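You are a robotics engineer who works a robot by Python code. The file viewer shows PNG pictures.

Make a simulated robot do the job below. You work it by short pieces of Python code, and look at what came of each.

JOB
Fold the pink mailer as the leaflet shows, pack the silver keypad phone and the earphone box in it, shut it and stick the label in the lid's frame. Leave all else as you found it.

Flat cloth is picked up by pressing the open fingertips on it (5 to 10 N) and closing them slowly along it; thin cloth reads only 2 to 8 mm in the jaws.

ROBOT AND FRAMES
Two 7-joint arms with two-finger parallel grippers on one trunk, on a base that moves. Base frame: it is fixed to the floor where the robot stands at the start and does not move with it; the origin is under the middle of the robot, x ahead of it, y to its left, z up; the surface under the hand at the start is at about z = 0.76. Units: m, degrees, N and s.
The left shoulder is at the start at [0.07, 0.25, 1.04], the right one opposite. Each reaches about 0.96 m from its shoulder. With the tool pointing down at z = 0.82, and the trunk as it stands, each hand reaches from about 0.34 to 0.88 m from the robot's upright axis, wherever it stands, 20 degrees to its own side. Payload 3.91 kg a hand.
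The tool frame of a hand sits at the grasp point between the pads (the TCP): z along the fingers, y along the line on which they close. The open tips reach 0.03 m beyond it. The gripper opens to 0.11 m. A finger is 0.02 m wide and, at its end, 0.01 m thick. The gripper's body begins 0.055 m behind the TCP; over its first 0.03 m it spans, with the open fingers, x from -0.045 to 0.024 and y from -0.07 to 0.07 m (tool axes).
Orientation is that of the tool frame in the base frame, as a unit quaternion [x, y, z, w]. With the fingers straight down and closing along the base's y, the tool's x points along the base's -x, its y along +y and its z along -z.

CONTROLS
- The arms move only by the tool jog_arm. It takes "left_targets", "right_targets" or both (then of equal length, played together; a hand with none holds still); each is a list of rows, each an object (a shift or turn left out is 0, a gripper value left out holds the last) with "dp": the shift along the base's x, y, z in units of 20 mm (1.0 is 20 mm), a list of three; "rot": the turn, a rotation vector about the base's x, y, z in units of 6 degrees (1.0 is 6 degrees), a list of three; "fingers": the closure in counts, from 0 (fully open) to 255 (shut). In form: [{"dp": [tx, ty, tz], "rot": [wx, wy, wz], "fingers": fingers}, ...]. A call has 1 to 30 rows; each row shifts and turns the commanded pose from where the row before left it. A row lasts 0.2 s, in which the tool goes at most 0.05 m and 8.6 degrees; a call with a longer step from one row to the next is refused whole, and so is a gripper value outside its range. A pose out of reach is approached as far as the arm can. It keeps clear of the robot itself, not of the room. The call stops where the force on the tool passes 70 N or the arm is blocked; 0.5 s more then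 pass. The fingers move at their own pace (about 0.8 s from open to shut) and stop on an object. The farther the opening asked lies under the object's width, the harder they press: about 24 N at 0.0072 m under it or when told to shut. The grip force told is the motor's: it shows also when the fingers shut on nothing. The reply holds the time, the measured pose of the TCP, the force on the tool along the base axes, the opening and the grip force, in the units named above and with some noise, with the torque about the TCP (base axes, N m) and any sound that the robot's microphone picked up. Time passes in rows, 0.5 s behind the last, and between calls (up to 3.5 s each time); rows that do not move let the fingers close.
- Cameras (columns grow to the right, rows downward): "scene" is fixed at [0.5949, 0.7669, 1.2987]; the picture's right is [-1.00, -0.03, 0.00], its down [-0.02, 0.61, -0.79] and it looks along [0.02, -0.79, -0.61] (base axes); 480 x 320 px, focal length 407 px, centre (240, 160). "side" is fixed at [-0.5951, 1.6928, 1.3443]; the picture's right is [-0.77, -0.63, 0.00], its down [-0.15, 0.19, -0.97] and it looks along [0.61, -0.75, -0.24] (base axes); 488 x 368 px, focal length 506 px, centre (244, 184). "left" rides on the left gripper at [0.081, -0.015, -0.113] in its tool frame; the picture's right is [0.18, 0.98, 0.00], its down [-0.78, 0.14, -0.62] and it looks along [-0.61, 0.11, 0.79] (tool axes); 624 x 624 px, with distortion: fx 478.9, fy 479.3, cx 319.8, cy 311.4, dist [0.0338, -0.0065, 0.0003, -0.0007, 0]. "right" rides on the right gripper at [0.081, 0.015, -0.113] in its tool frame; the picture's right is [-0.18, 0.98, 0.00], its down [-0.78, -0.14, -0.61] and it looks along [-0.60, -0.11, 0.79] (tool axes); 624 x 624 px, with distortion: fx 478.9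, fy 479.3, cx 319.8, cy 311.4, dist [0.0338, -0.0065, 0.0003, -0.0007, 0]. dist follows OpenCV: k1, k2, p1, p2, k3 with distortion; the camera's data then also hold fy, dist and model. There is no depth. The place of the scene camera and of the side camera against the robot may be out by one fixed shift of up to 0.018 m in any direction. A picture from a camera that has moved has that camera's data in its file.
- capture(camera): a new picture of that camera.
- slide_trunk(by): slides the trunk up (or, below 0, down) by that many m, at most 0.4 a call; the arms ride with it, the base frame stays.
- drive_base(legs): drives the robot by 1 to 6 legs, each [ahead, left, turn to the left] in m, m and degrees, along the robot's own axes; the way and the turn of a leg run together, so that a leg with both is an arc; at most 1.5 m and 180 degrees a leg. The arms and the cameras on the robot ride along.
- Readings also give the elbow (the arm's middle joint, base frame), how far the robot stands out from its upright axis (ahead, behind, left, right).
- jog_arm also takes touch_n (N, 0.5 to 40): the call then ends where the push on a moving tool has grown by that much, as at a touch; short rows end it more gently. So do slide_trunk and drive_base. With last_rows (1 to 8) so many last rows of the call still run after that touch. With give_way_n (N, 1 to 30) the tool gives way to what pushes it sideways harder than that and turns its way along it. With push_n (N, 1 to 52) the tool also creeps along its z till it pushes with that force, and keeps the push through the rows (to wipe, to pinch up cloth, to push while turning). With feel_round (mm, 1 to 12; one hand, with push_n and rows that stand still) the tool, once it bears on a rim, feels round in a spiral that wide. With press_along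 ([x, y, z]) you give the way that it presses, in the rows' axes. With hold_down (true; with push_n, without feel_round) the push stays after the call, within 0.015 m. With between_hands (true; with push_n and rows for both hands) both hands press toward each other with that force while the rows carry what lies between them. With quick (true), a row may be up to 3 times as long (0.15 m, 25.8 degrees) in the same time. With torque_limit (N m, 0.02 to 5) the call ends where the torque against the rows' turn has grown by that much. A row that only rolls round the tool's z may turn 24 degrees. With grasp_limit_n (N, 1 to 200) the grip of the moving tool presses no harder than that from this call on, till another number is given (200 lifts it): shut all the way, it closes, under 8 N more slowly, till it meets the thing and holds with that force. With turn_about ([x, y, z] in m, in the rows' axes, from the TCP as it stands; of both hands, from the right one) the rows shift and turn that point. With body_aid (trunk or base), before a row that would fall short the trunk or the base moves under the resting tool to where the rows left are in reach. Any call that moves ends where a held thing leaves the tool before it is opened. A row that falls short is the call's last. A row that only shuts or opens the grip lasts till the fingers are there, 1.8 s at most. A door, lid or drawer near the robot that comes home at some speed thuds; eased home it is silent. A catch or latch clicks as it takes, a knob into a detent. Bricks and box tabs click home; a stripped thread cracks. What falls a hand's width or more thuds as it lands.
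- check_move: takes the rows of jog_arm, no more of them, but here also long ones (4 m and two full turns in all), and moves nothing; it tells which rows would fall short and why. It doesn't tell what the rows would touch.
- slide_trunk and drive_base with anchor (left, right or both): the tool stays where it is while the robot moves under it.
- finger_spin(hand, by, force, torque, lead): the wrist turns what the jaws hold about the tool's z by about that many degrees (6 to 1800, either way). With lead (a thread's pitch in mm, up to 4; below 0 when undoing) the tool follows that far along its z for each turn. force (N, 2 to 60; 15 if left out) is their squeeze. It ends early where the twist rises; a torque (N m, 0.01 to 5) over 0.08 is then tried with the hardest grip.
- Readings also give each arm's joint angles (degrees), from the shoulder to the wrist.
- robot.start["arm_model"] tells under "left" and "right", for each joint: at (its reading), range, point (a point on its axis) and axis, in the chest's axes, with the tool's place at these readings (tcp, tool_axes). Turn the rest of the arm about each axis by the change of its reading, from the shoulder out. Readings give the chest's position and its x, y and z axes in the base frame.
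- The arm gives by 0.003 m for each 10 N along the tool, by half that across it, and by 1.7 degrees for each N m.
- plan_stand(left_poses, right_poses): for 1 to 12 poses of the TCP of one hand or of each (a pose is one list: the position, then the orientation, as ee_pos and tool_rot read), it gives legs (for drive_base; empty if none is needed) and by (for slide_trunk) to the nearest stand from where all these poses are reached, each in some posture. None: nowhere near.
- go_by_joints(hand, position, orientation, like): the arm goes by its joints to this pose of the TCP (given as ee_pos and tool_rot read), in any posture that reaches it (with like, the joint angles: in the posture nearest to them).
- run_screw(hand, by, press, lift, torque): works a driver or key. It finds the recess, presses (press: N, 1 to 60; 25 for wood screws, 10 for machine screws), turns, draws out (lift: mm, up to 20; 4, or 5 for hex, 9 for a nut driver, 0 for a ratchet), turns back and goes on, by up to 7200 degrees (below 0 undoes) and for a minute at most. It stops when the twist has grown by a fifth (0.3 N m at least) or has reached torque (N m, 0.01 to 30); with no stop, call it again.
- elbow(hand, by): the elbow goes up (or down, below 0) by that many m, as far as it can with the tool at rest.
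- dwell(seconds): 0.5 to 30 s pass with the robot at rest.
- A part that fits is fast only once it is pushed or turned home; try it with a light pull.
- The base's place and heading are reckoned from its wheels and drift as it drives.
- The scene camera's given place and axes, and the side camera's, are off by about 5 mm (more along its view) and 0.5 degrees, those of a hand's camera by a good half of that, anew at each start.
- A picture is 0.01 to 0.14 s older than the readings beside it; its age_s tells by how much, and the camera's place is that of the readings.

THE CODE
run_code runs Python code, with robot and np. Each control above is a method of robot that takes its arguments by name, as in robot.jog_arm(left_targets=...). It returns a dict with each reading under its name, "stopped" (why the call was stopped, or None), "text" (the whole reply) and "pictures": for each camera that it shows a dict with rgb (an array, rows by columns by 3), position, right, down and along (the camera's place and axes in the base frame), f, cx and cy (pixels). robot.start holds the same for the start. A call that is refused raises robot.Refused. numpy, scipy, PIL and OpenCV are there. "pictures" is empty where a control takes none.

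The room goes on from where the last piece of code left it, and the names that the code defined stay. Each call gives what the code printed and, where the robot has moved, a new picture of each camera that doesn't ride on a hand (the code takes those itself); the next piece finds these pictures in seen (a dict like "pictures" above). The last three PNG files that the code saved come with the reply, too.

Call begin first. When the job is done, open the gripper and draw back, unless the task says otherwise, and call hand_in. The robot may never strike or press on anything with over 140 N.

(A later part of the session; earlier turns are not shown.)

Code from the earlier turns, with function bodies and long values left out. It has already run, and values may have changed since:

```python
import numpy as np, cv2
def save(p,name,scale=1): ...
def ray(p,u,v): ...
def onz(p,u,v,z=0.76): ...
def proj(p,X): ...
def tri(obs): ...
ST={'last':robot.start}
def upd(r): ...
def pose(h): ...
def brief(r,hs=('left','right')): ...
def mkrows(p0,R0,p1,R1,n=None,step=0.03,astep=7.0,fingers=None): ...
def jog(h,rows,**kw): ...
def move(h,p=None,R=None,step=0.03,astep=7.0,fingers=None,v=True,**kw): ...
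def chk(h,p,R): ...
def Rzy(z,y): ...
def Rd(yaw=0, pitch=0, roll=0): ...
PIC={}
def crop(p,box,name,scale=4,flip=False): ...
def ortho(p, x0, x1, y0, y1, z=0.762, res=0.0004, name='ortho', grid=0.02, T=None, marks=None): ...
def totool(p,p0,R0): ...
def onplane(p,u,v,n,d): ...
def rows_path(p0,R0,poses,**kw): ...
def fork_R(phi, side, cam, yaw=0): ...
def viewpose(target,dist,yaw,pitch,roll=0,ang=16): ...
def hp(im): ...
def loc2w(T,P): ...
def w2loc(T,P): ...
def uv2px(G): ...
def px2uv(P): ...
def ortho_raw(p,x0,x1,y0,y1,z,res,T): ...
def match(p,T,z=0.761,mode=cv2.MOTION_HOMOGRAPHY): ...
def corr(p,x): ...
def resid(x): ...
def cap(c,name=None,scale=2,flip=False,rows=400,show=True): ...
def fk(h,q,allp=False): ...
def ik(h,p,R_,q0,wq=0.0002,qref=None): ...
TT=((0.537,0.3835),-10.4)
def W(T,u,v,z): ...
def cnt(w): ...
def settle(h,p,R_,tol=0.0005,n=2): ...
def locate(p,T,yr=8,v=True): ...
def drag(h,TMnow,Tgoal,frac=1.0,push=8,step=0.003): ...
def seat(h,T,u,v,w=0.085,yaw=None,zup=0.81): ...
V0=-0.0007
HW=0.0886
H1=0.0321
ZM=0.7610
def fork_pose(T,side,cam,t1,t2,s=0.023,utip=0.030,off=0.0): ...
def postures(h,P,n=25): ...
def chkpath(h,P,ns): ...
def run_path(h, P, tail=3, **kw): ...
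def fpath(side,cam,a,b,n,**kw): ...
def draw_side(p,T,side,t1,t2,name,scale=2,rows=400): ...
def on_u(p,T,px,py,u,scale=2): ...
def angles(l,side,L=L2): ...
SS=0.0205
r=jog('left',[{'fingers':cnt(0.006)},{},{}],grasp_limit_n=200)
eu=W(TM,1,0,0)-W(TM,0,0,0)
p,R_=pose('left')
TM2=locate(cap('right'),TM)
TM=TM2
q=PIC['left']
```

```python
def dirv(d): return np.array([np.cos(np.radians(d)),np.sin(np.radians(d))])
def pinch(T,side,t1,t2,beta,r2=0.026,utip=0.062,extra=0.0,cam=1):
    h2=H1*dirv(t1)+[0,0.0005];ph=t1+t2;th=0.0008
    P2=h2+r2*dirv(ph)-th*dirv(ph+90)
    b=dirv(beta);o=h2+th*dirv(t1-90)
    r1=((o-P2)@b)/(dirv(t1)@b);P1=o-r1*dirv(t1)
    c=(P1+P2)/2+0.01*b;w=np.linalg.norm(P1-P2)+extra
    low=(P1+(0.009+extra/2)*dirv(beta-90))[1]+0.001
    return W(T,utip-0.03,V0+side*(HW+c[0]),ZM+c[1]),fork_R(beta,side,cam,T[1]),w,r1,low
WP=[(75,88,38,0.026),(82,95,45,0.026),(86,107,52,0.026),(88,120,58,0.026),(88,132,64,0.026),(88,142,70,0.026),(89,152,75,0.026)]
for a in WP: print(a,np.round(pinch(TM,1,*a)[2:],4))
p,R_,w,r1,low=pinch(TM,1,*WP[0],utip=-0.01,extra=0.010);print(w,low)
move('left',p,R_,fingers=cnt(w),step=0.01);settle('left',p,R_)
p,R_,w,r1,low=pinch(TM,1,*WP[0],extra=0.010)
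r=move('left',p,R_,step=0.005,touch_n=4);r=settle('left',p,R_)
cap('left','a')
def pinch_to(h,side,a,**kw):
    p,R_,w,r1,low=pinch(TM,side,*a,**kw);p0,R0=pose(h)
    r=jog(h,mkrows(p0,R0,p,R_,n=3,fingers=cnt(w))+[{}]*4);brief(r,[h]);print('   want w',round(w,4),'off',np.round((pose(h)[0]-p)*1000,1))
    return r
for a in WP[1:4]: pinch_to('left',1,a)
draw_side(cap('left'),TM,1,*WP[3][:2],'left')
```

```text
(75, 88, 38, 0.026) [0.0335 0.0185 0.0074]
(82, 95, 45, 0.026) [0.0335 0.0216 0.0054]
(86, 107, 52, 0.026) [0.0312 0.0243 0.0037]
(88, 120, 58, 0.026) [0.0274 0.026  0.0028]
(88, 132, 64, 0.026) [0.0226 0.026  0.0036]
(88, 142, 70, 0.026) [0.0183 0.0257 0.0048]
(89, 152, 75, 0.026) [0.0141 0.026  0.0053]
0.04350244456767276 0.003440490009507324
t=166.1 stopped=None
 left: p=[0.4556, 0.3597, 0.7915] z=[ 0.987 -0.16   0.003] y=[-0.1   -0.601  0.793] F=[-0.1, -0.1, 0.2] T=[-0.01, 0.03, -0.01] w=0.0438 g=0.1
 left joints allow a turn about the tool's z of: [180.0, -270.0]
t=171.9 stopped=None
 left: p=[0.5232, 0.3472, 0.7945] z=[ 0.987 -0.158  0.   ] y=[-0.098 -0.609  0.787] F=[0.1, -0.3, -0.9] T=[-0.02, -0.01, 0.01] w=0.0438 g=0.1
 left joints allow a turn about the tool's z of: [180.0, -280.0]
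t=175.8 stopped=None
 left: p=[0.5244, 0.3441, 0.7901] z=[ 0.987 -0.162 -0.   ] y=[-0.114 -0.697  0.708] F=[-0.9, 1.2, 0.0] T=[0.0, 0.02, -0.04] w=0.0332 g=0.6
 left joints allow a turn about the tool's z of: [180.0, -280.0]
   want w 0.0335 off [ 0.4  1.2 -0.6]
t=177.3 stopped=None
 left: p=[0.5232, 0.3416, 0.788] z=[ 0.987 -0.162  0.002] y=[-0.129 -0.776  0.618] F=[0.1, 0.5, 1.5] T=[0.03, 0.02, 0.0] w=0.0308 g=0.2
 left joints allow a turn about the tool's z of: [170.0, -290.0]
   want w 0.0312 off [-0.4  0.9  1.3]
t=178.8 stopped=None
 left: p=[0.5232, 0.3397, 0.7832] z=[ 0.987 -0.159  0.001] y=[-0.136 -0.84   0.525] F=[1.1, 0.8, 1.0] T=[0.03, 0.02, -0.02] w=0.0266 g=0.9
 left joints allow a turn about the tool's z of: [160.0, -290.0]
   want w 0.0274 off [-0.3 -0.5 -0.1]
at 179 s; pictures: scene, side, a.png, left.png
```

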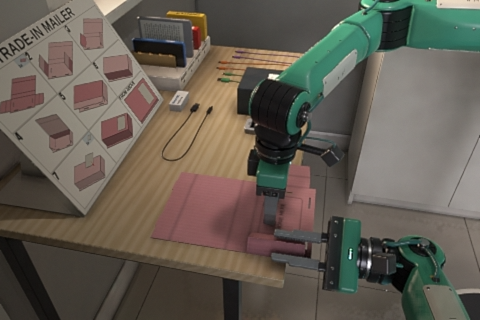

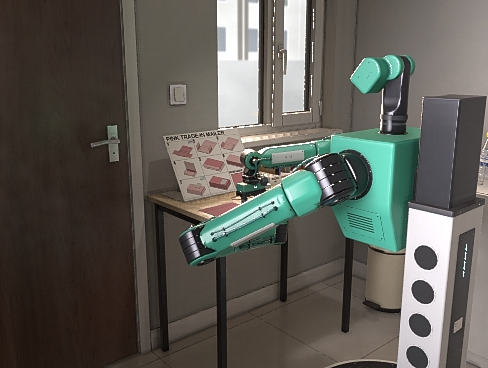

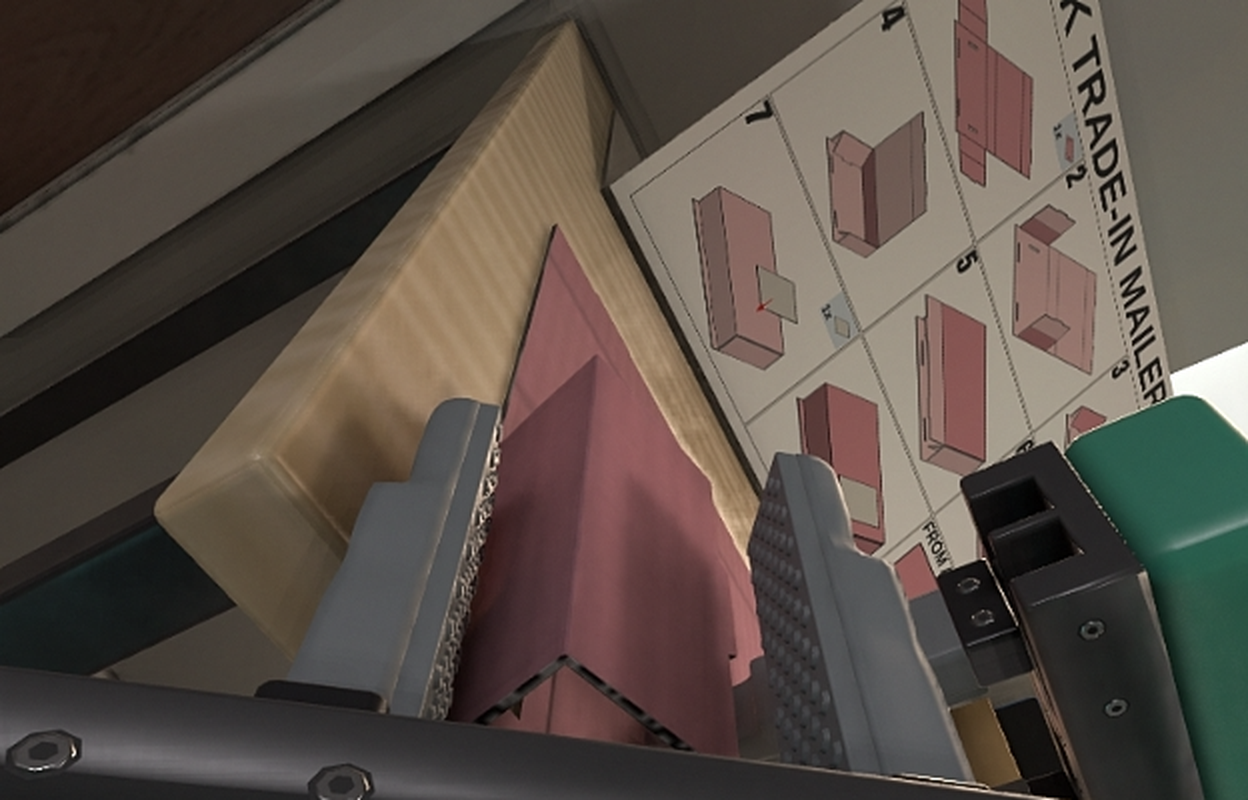

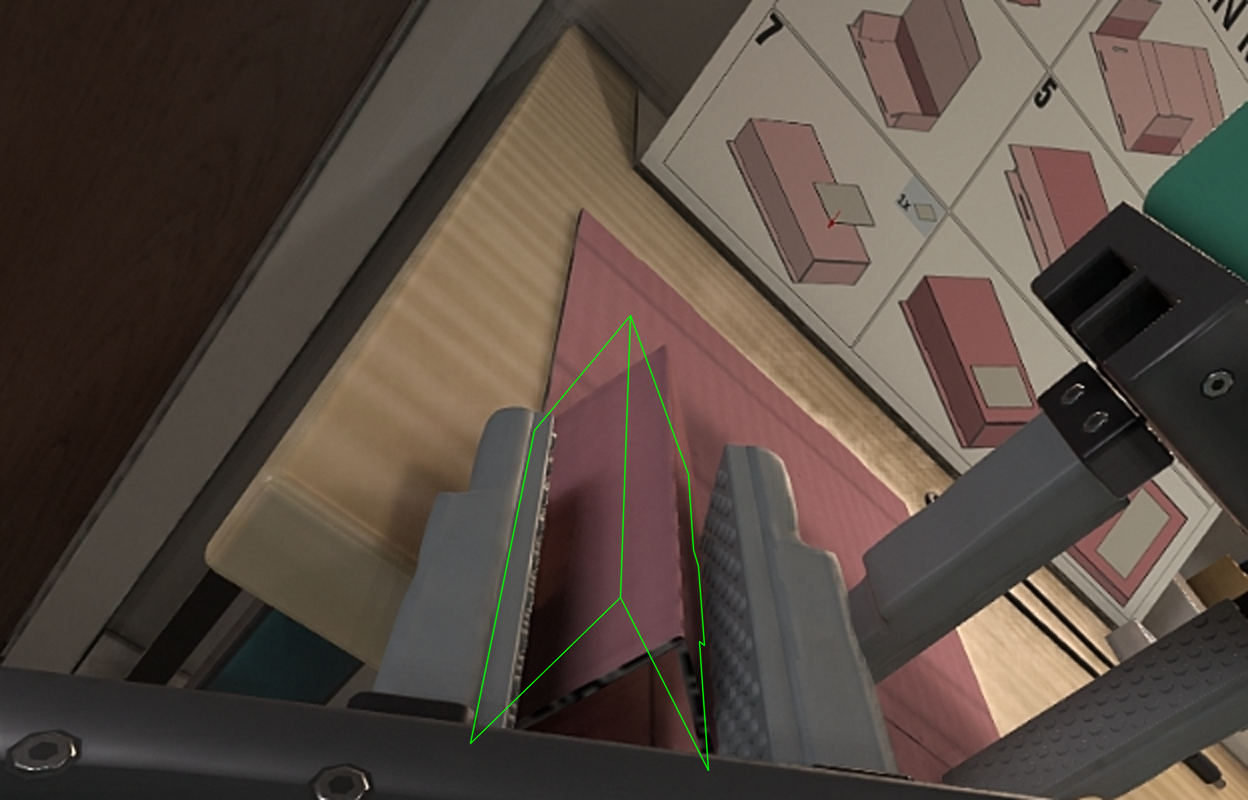

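```python
q=PIC['left']
for uv,u in(((681,638),0.0115),((665,347),0.104),((703,750),0.0135)):
    l=on_u(q,TM,*uv,u);print(l,np.degrees(np.arctan2(l[2],l[1]-V0-HW)))
p,R_=pose('left')
for sy in(-1,1):
  for sx in(-1,1): print(sy,sx,w2loc(TM,p+R_.apply([0.01*sx,sy*0.0133,0.03]))[0]-[0,V0+HW,ZM])
cap('right');crop(seen['scene'],(220,200,360,300),'c',7)
```

```text
[0.0115 0.0793 0.0324] 104.9268994292116
[0.104  0.0796 0.0319] 104.51240630717889
[0.0135 0.0621 0.0188] 143.94246996098377
-1 -1 [0.0618 0.0003 0.0067]
-1 1 [0.0618 0.0108 0.0238]
1 -1 [ 0.0618 -0.0224  0.0207]
1 1 [ 0.0618 -0.0119  0.0377]
at 179 s; pictures: right.png, c.png
```

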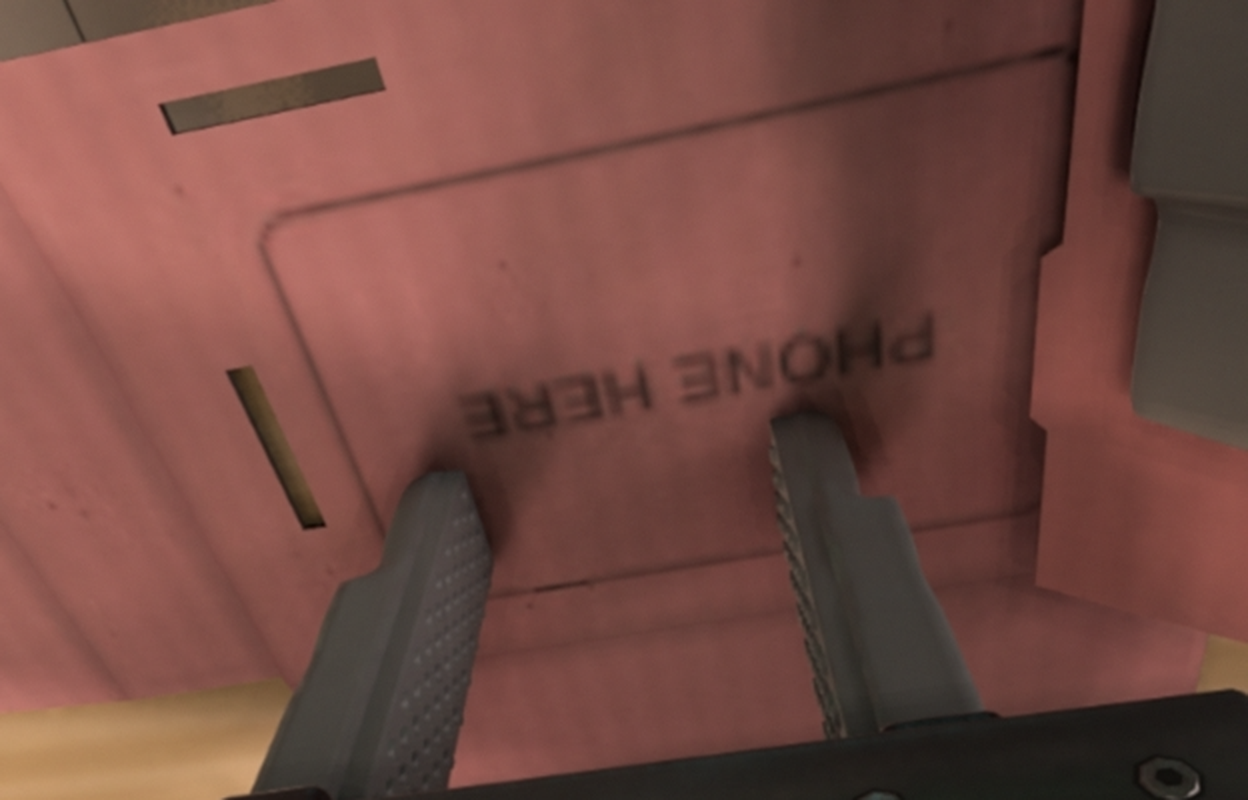

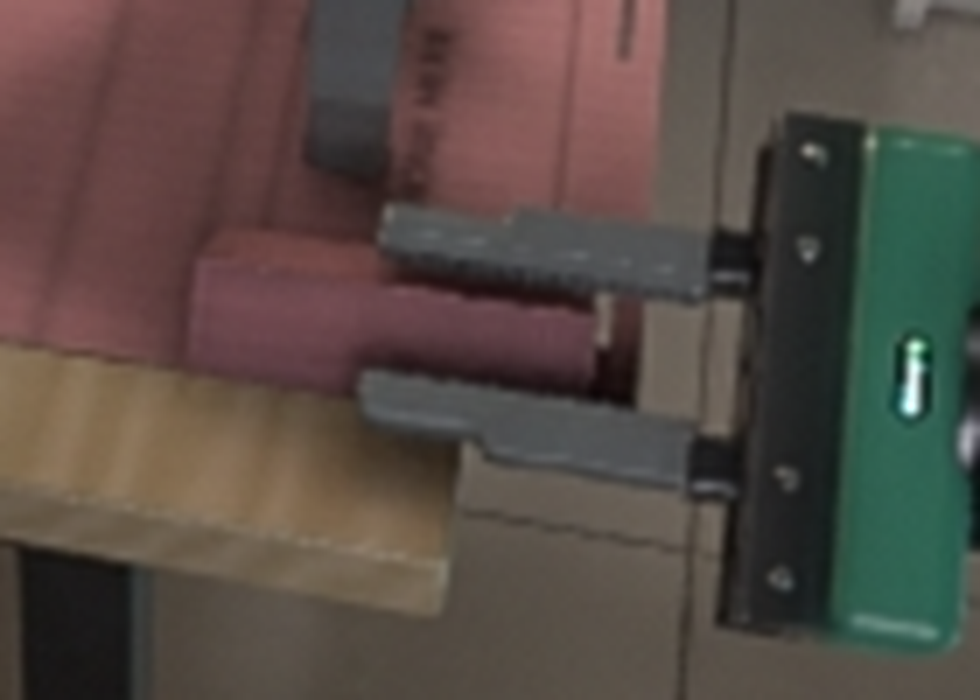

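```python
WP2=[(98,122,68,0.0185),(90,138,70,0.0185),(89,152,75,0.0185)]
for a in WP2: print(a,np.round(pinch(TM,1,*a)[2:],4))
for a in WP2[:2]: pinch_to('left',1,a)
draw_side(cap('left'),TM,1,*WP2[1][:2],'left')
draw_side(cap('right'),TM,1,*WP2[1][:2],'right')
```

```text
(98, 122, 68, 0.0185) [0.0195 0.0189 0.0113]
(90, 138, 70, 0.0185) [0.0147 0.0182 0.0123]
(89, 152, 75, 0.0185) [0.0105 0.0185 0.0128]
t=180.3 stopped=None
 left: p=[0.5251, 0.338, 0.7865] z=[ 0.987 -0.159  0.002] y=[-0.148 -0.914  0.377] F=[-2.0, -0.2, -0.3] T=[-0.02, 0.0, 0.01] w=0.0193 g=1.0
 left joints allow a turn about the tool's z of: [160.0, -300.0]
   want w 0.0195 off [ 1.8 -1.2 -1.1]
t=182.0 stopped=None
 left: p=[0.5209, 0.3423, 0.7889] z=[ 0.988 -0.156 -0.006] y=[-0.144 -0.929  0.341] F=[0.5, -0.5, 1.3] T=[-0.03, -0.03, 0.0] w=0.0152 g=0.5
 left joints allow a turn about the tool's z of: [150.0, -310.0]
   want w 0.0147 off [-3.  -0.5  1.6]
at 182 s; pictures: scene, side, left.png, right.png
```

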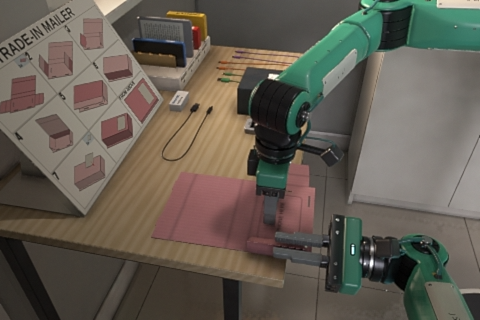

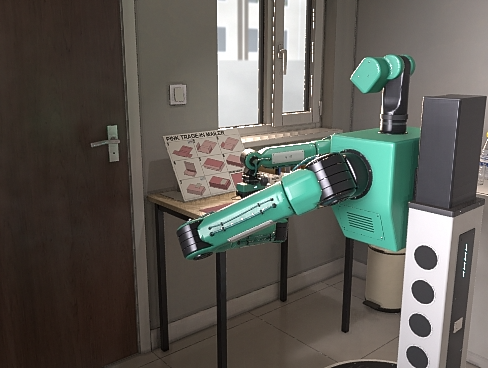

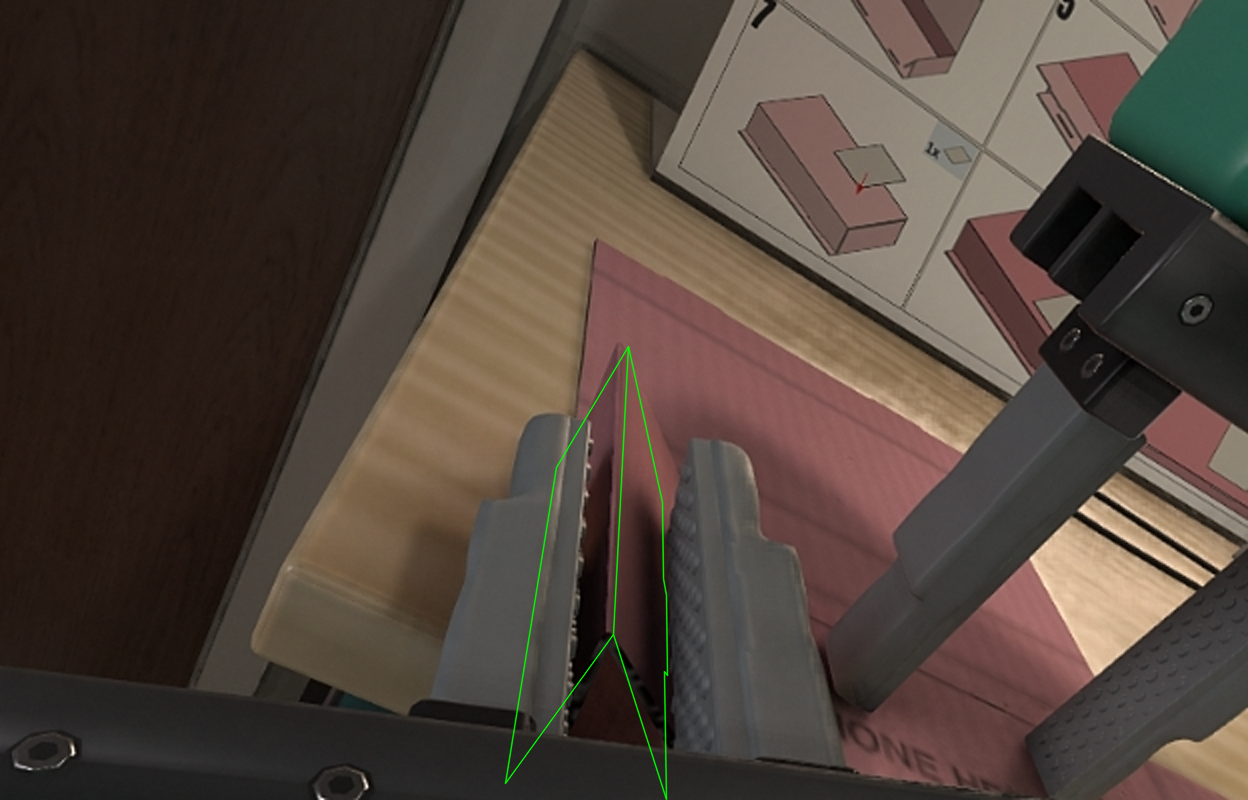

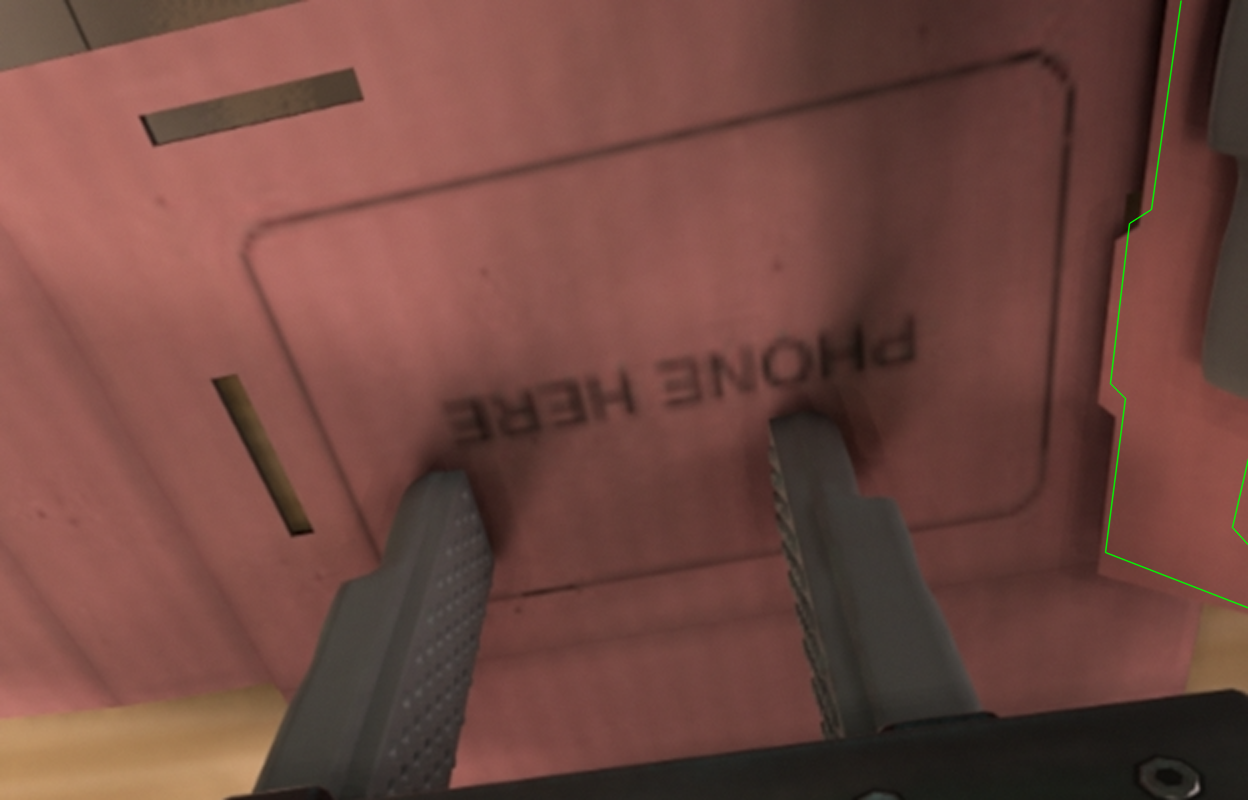

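```python
TM=locate(PIC['right'],TM,yr=3)
r=jog('left',[{}]*6);brief(r)
q=cap('left');
l=on_u(q,TM,609,634,0.0115);print(l,np.degrees(np.arctan2(l[2],l[1]-V0-HW)))
r=pinch_to('left',1,(90,152,75,0.0195),utip=0.060)
print(r['text'])
draw_side(cap('left'),TM,1,90,150,'left')
cap('right');
```

```text
mailer [0.4787 0.2597] -8.66 table frame [-0.035  -0.1323] score 0.55 0.58
t=183.3 stopped=None
 left: p=[0.5209, 0.3422, 0.7887] z=[ 0.988 -0.156 -0.006] y=[-0.144 -0.929  0.341] F=[0.7, -0.8, 1.6] T=[-0.02, -0.02, 0.01] w=0.0151 g=0.3
 right: p=[0.5504, 0.2363, 0.7919] z=[ 0.004  0.002 -1.   ] y=[0.169 0.986 0.002] F=[-1.0, -1.5, 10.4] T=[-0.03, 0.07, 0.06] w=0.0494 g=0.0
 left joints allow a turn about the tool's z of: [150.0, -310.0]
[0.0115 0.0923 0.0318] 82.10922149736233
t=184.8 stopped=None
 left: p=[0.5207, 0.3407, 0.784] z=[ 0.989 -0.151 -0.003] y=[-0.145 -0.956  0.256] F=[0.3, 0.7, -0.7] T=[0.0, 0.05, -0.01] w=0.012 g=3.8
 left joints allow a turn about the tool's z of: [150.0, -310.0] | heard: click
   want w 0.011 off [-0.6  0.6 -1. ]
t: 184.8
left_ee_pos: [0.5207, 0.3407, 0.784]
left_tool_rot: [0.707, 0.038, 0.691, 0.144]
left_contact_force: [0.3, 0.7, -0.7]
left_mean force: [-0.41, 1.17, 1.14]
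left_torque: [0.0, 0.05, -0.01]
left_width: 0.012
left_gripper_force: 3.8
left_joint angles: [57.6, 34.9, -96.0, 116.0, -35.8, -86.0, -65.8]
left_elbow: [0.3461, 0.7347, 0.8559]
right_ee_pos: [0.5504, 0.2363, 0.7919]
right_tool_rot: [0.085, 0.996, 0.001, 0.002]
right_contact_force: [-1.0, -2.4, 10.1]
right_mean force: [-1.24, -2.01, 10.42]
right_still pressing with: 10
right_torque: [-0.04, 0.04, 0.04]
right_width: 0.0494
right_gripper_force: 0.0
right_joint angles: [85.3, 13.2, -91.7, 78.4, -94.1, 86.3, -114.0]
right_elbow: [0.3263, -0.0575, 1.0073]
left joints allow a turn about the tool's z of: [150.0, -310.0]
trunk travel left (down, up): [-0.476, 0.464]
robot x, y, heading: [-0.0755, 0.3349, -9.2]
stands out: [0.689, 0.29, 0.534, 0.392]
chest position: [-0.078, 0.3326, 1.0407]
chest axes: [[0.9871, -0.16, -0.0032], [0.16, 0.9871, -0.0004], [0.0033, -0.0001, 1.0]]
heard: click
at 185 s; pictures: scene, side, left.png, right.png
```

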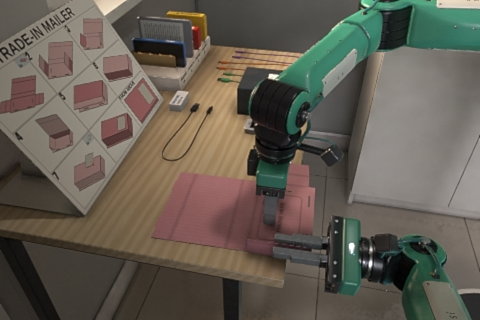

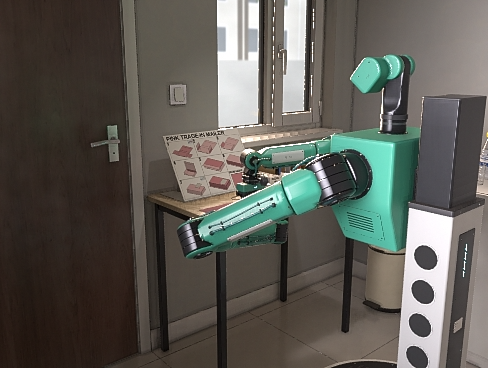

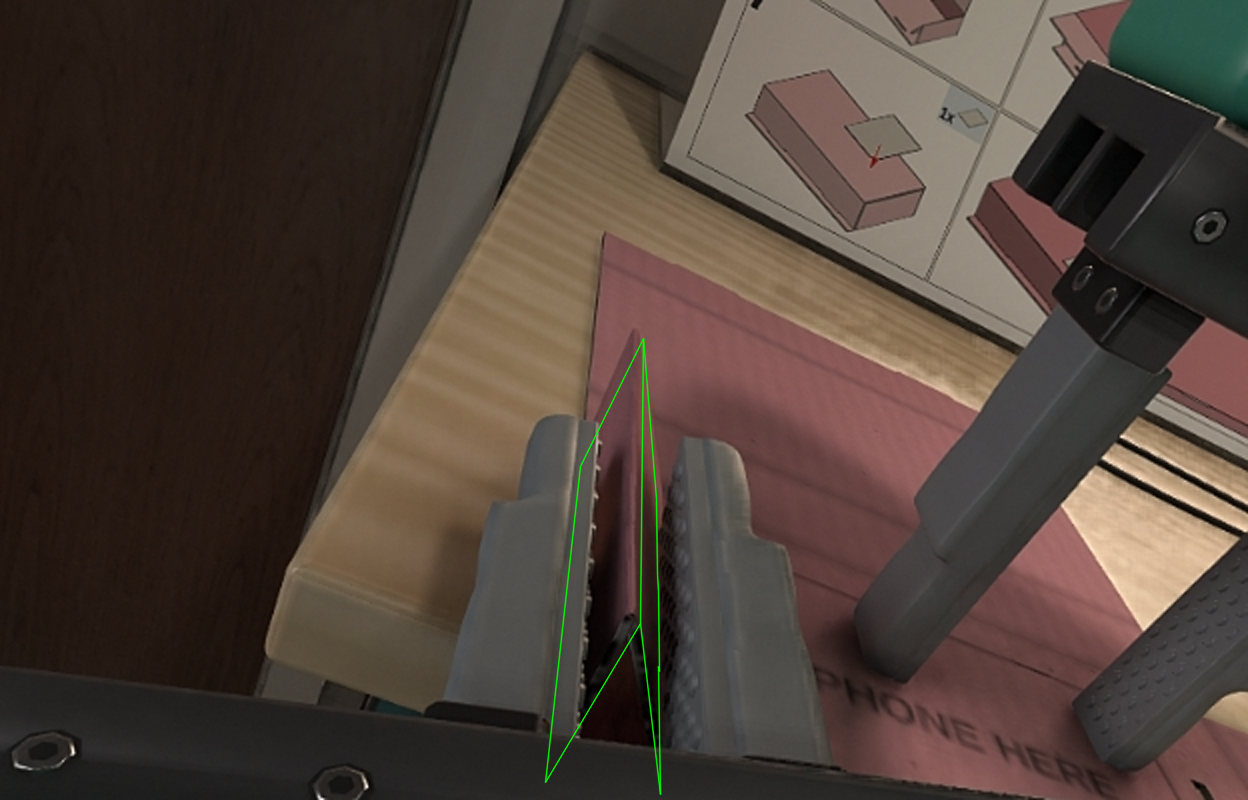

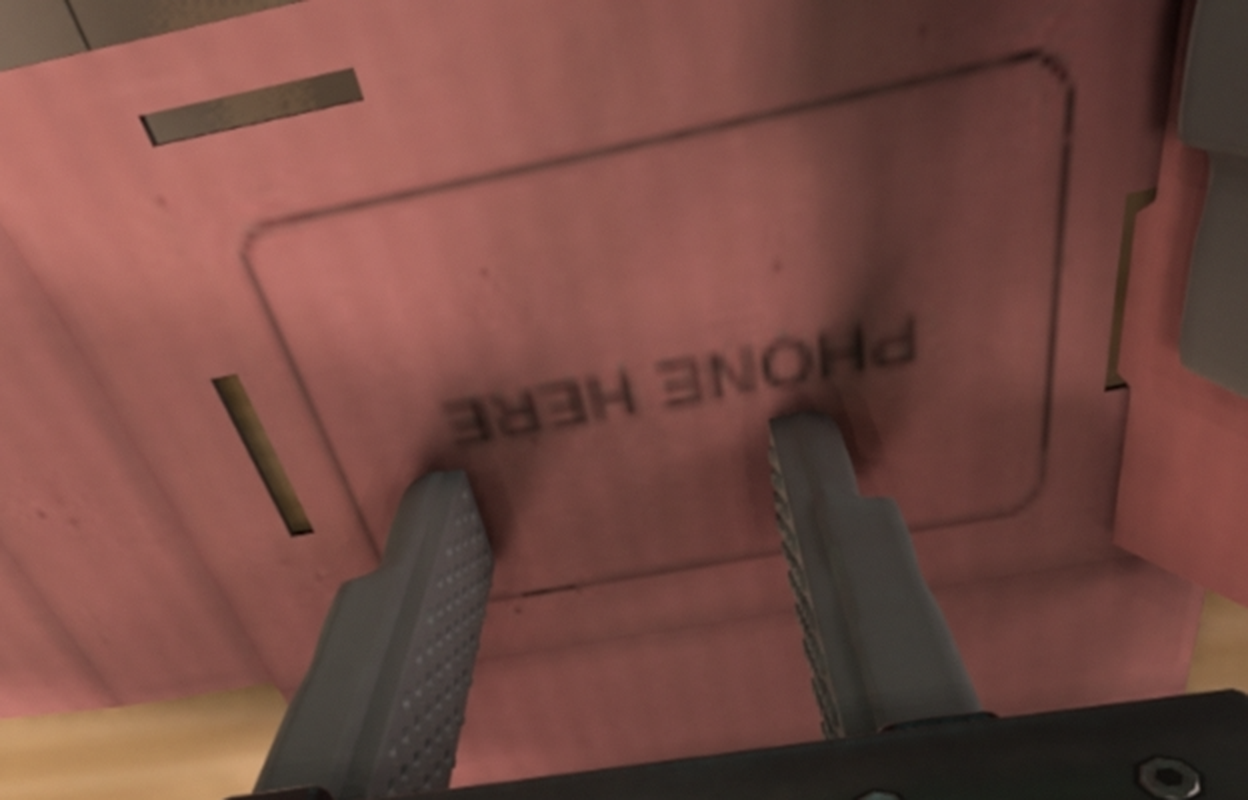

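```python
r=jog('left',[{'fingers':cnt(0.03)},{},{}]);brief(r,['left'])
p,R_=pose('left')
move('left',p+[0,0,0.01]-eu*0.01,step=0.005)
move('left',W(TM,-0.06,0.08,0.795),fork_R(85,1,1,TM[1]),fingers=cnt(0.07),step=0.015)
r=jog('left',[{}]*5)
draw_side(cap('left'),TM,1,90,150,'left')
cap('right');
```

```text
t=186.0 stopped=None
 left: p=[0.5222, 0.3401, 0.7841] z=[ 0.988 -0.151  0.006] y=[-0.148 -0.955  0.257] F=[0.6, -0.1, 0.8] T=[-0.01, 0.0, 0.0] w=0.0302 g=0.0
 left joints allow a turn about the tool's z of: [150.0, -310.0]
t=186.9 stopped=None
 left: p=[0.5124, 0.3428, 0.7956] z=[ 0.988 -0.153  0.006] y=[-0.149 -0.954  0.258] F=[-0.1, -1.0, 0.8] T=[-0.01, 0.01, 0.0] w=0.0302 g=0.0
 left joints allow a turn about the tool's z of: [150.0, -310.0]
t=188.5 stopped=None
 left: p=[0.4292, 0.3481, 0.7948] z=[ 0.988 -0.155 -0.004] y=[-0.155 -0.984  0.088] F=[0.0, -0.2, -0.1] T=[0.01, -0.03, 0.01] w=0.0702 g=0.1
 left joints allow a turn about the tool's z of: [120.0, -320.0]
at 190 s; pictures: scene, side, left.png, right.png
```

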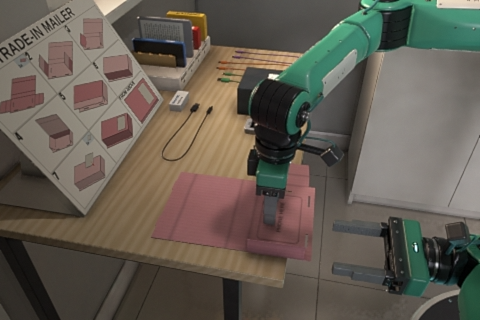

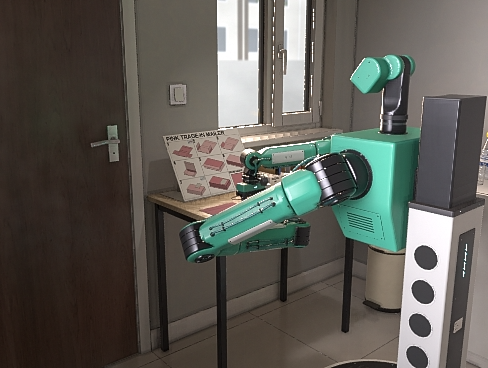

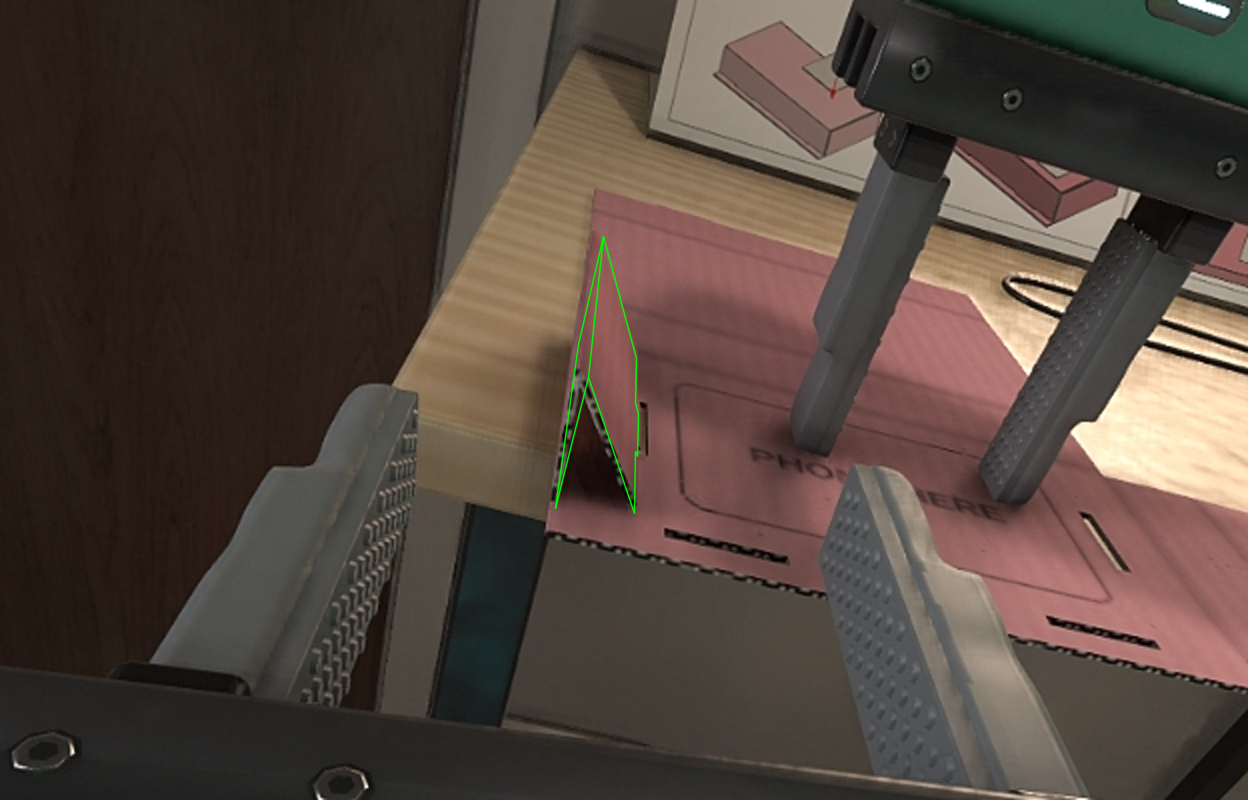

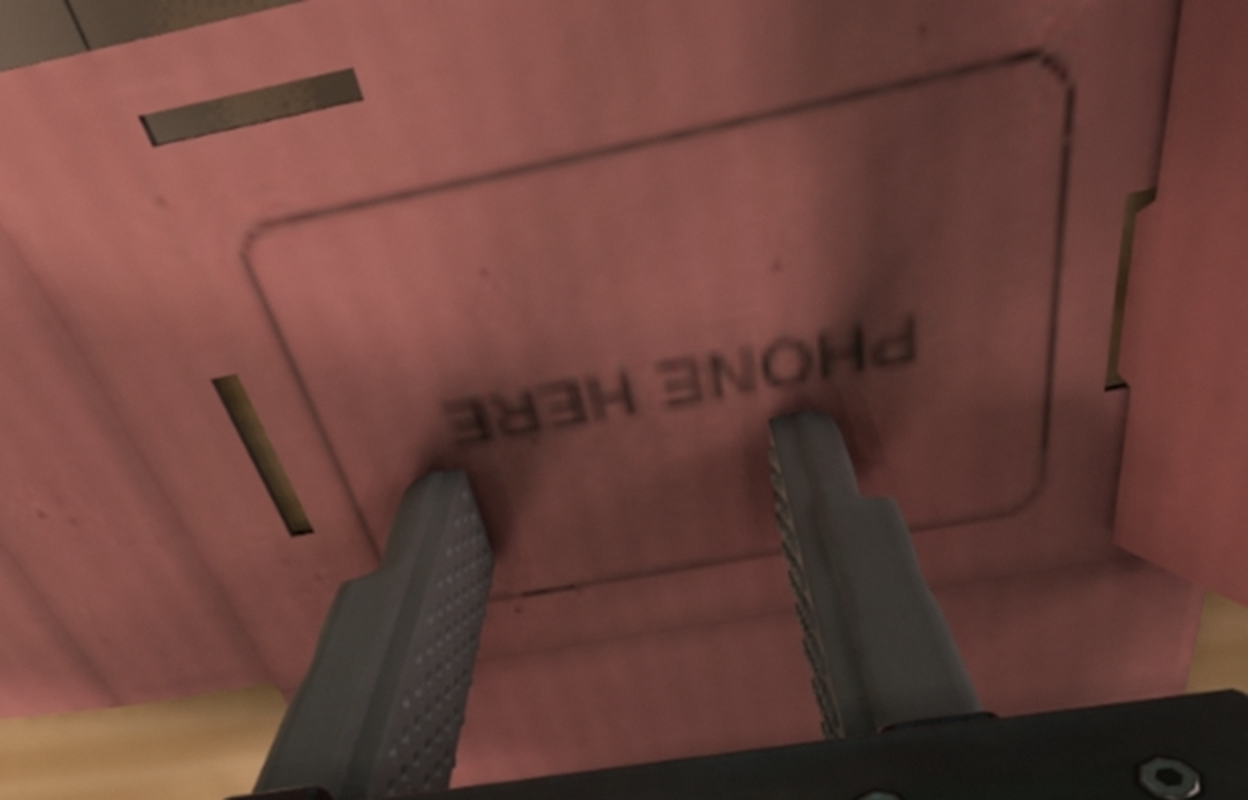

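```python
TG=(W(TT,-0.041,-0.128,0)[:2],-10.4)
e=np.array(TG[0])-TM[0]
Tg=drag('right',TM,(TM[0]+e*1.25,TM[1]+(TG[1]-TM[1])*1.6),1.0,push=7,step=0.0015)
r=jog('right',[{}]*8,push_n=13,hold_down=True);brief(r,['right'])
TM=locate(cap('right'),TG,yr=3)
for cam in(1,-1):
    P=[(W(TM,-0.06,-0.05,0.78),fork_R(90,-1,1,TM[1])),fork_pose(TM,-1,cam,0,0,utip=-0.02)]+[fork_pose(TM,-1,cam,*a) for a in[(0,0),(50,0),(100,0),(90,45),(90,90),(80,126)]]
    chkpath('left',P,[4,6,1,3,3,3,3,3])
```

```text
t=192.3 stopped=None
 right: p=[0.5418, 0.24, 0.7906] z=[ 0.002 -0.    -1.   ] y=[0.213 0.977 0.   ] F=[2.5, -0.3, 6.0] T=[-0.09, -0.05, 0.05] w=0.0498 g=0.2
 right joints allow a turn about the tool's z of: [280.0, -60.0]
t=194.1 stopped=None
 right: p=[0.5417, 0.24, 0.7904] z=[ 0.004 -0.    -1.   ] y=[0.213 0.977 0.   ] F=[2.4, -0.7, 12.2] T=[-0.07, -0.04, 0.03] w=0.0498 g=0.0
 right joints allow a turn about the tool's z of: [280.0, -60.0]
mailer [0.474  0.2639] -9.8 table frame [-0.0404 -0.129 ] score 0.71 0.76
26 every row is in reach
26 every row is in reach
at 194 s; pictures: scene, side, right.png
```

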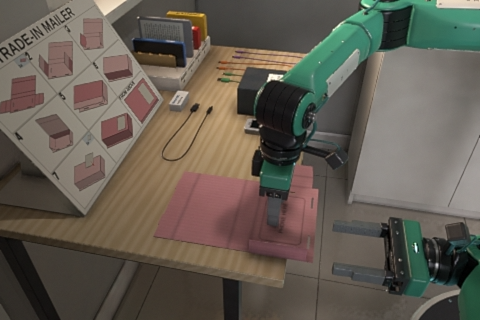

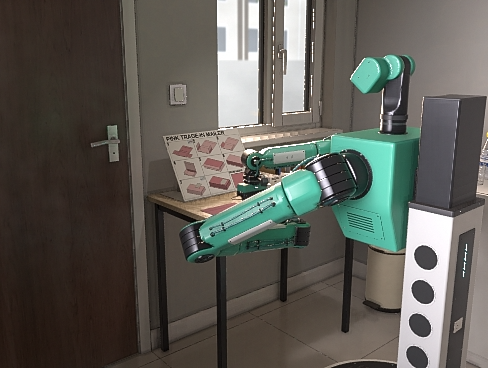

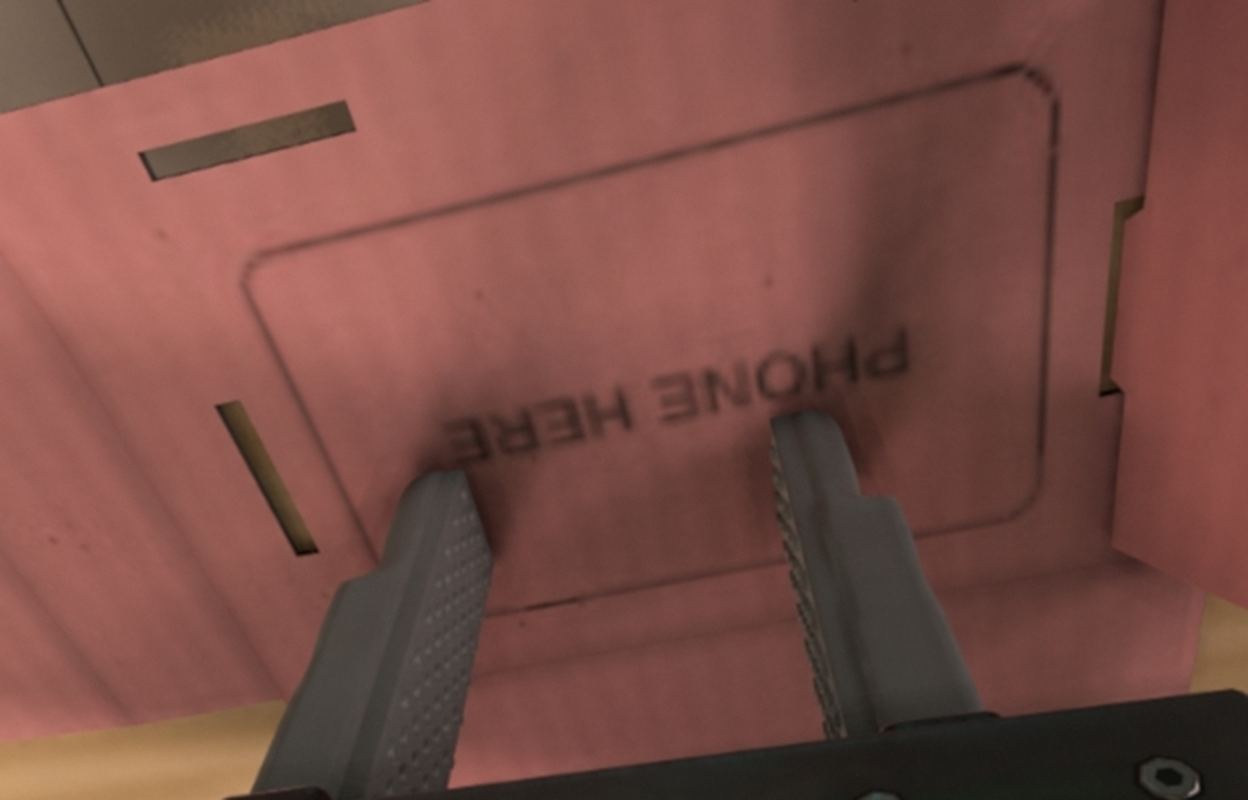

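```python
seat('right',TM,0.080,0.016,w=0.05)
r=jog('right',[{}]*10,push_n=14,hold_down=True);brief(r,['right'])
TM=locate(cap('right'),TM,yr=3)
move('left',W(TM,-0.06,-0.05,0.78),fork_R(90,-1,1,TM[1]),fingers=cnt(0.016))
p,R_=fork_pose(TM,-1,1,0,0,utip=-0.02,s=0.025)
move('left',p,R_,step=0.02);r=settle('left',p,R_);brief(r);print(p,r['left_joint angles'],r['left_elbow'])
draw_side(cap('left'),TM,-1,0,0,'left')
```

```text
t=199.5 stopped=stopped in row 9 (right hand): the force on the tool changed by as much as was asked; the commanded pose now lies on the row's line, as far along as the tool got
 right: p=[0.5574, 0.2641, 0.7912] z=[-0.004 -0.004 -1.   ] y=[ 0.165  0.986 -0.004] F=[0.3, -0.5, 0.5] T=[0.0, 0.02, -0.02] w=0.05 g=0.1
 right joints allow a turn about the tool's z of: [300.0, -50.0] | stopped in row 9 (right hand): the force on the tool changed by as much as was asked; the commanded pose now lies on the row's line, as far along as the tool got
t=201.7 stopped=None
 right: p=[0.5574, 0.264, 0.7909] z=[-0.002  0.    -1.   ] y=[ 0.167  0.986 -0.   ] F=[-1.8, -0.5, 13.9] T=[0.03, 0.06, -0.02] w=0.0501 g=0.6
 right joints allow a turn about the tool's z of: [290.0, -50.0]
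mailer [0.474  0.2639] -9.98 table frame [-0.0404 -0.129 ] score 0.72 0.75
t=203.3 stopped=None
 left: p=[0.406, 0.222, 0.7809] z=[ 0.986 -0.169  0.004] y=[-0.169 -0.986 -0.   ] F=[0.5, -1.0, 0.5] T=[0.01, 0.01, -0.02] w=0.0158 g=0.0
 left joints allow a turn about the tool's z of: [100.0, -300.0]
t=206.5 stopped=None
 left: p=[0.399, 0.1293, 0.7598] z=[ 0.986 -0.164 -0.005] y=[-0.005  0.001 -1.   ] F=[0.3, -0.7, 0.0] T=[0.05, 0.03, 0.02] w=0.0158 g=0.1
 left joints allow a turn about the tool's z of: [40.0, -360.0]
t=208.6 stopped=None
 left: p=[0.3991, 0.1279, 0.7607] z=[ 0.985 -0.175  0.004] y=[ 0.004 -0.    -1.   ] F=[-0.6, -0.5, 1.2] T=[0.03, 0.0, 0.01] w=0.0158 g=0.0
 right: p=[0.5574, 0.264, 0.7909] z=[-0.    -0.002 -1.   ] y=[ 0.167  0.986 -0.002] F=[-1.1, 1.6, 13.6] T=[0.1, 0.02, -0.03] w=0.0501 g=0.3
 left joints allow a turn about the tool's z of: [40.0, -360.0]
[0.3993 0.1284 0.761 ] [61.6, -1.1, -109.6, 100.2, -28.5, -108.3, -168.0] [0.367, 0.4856, 0.8467]
at 209 s; pictures: scene, side, right.png, left.png
```

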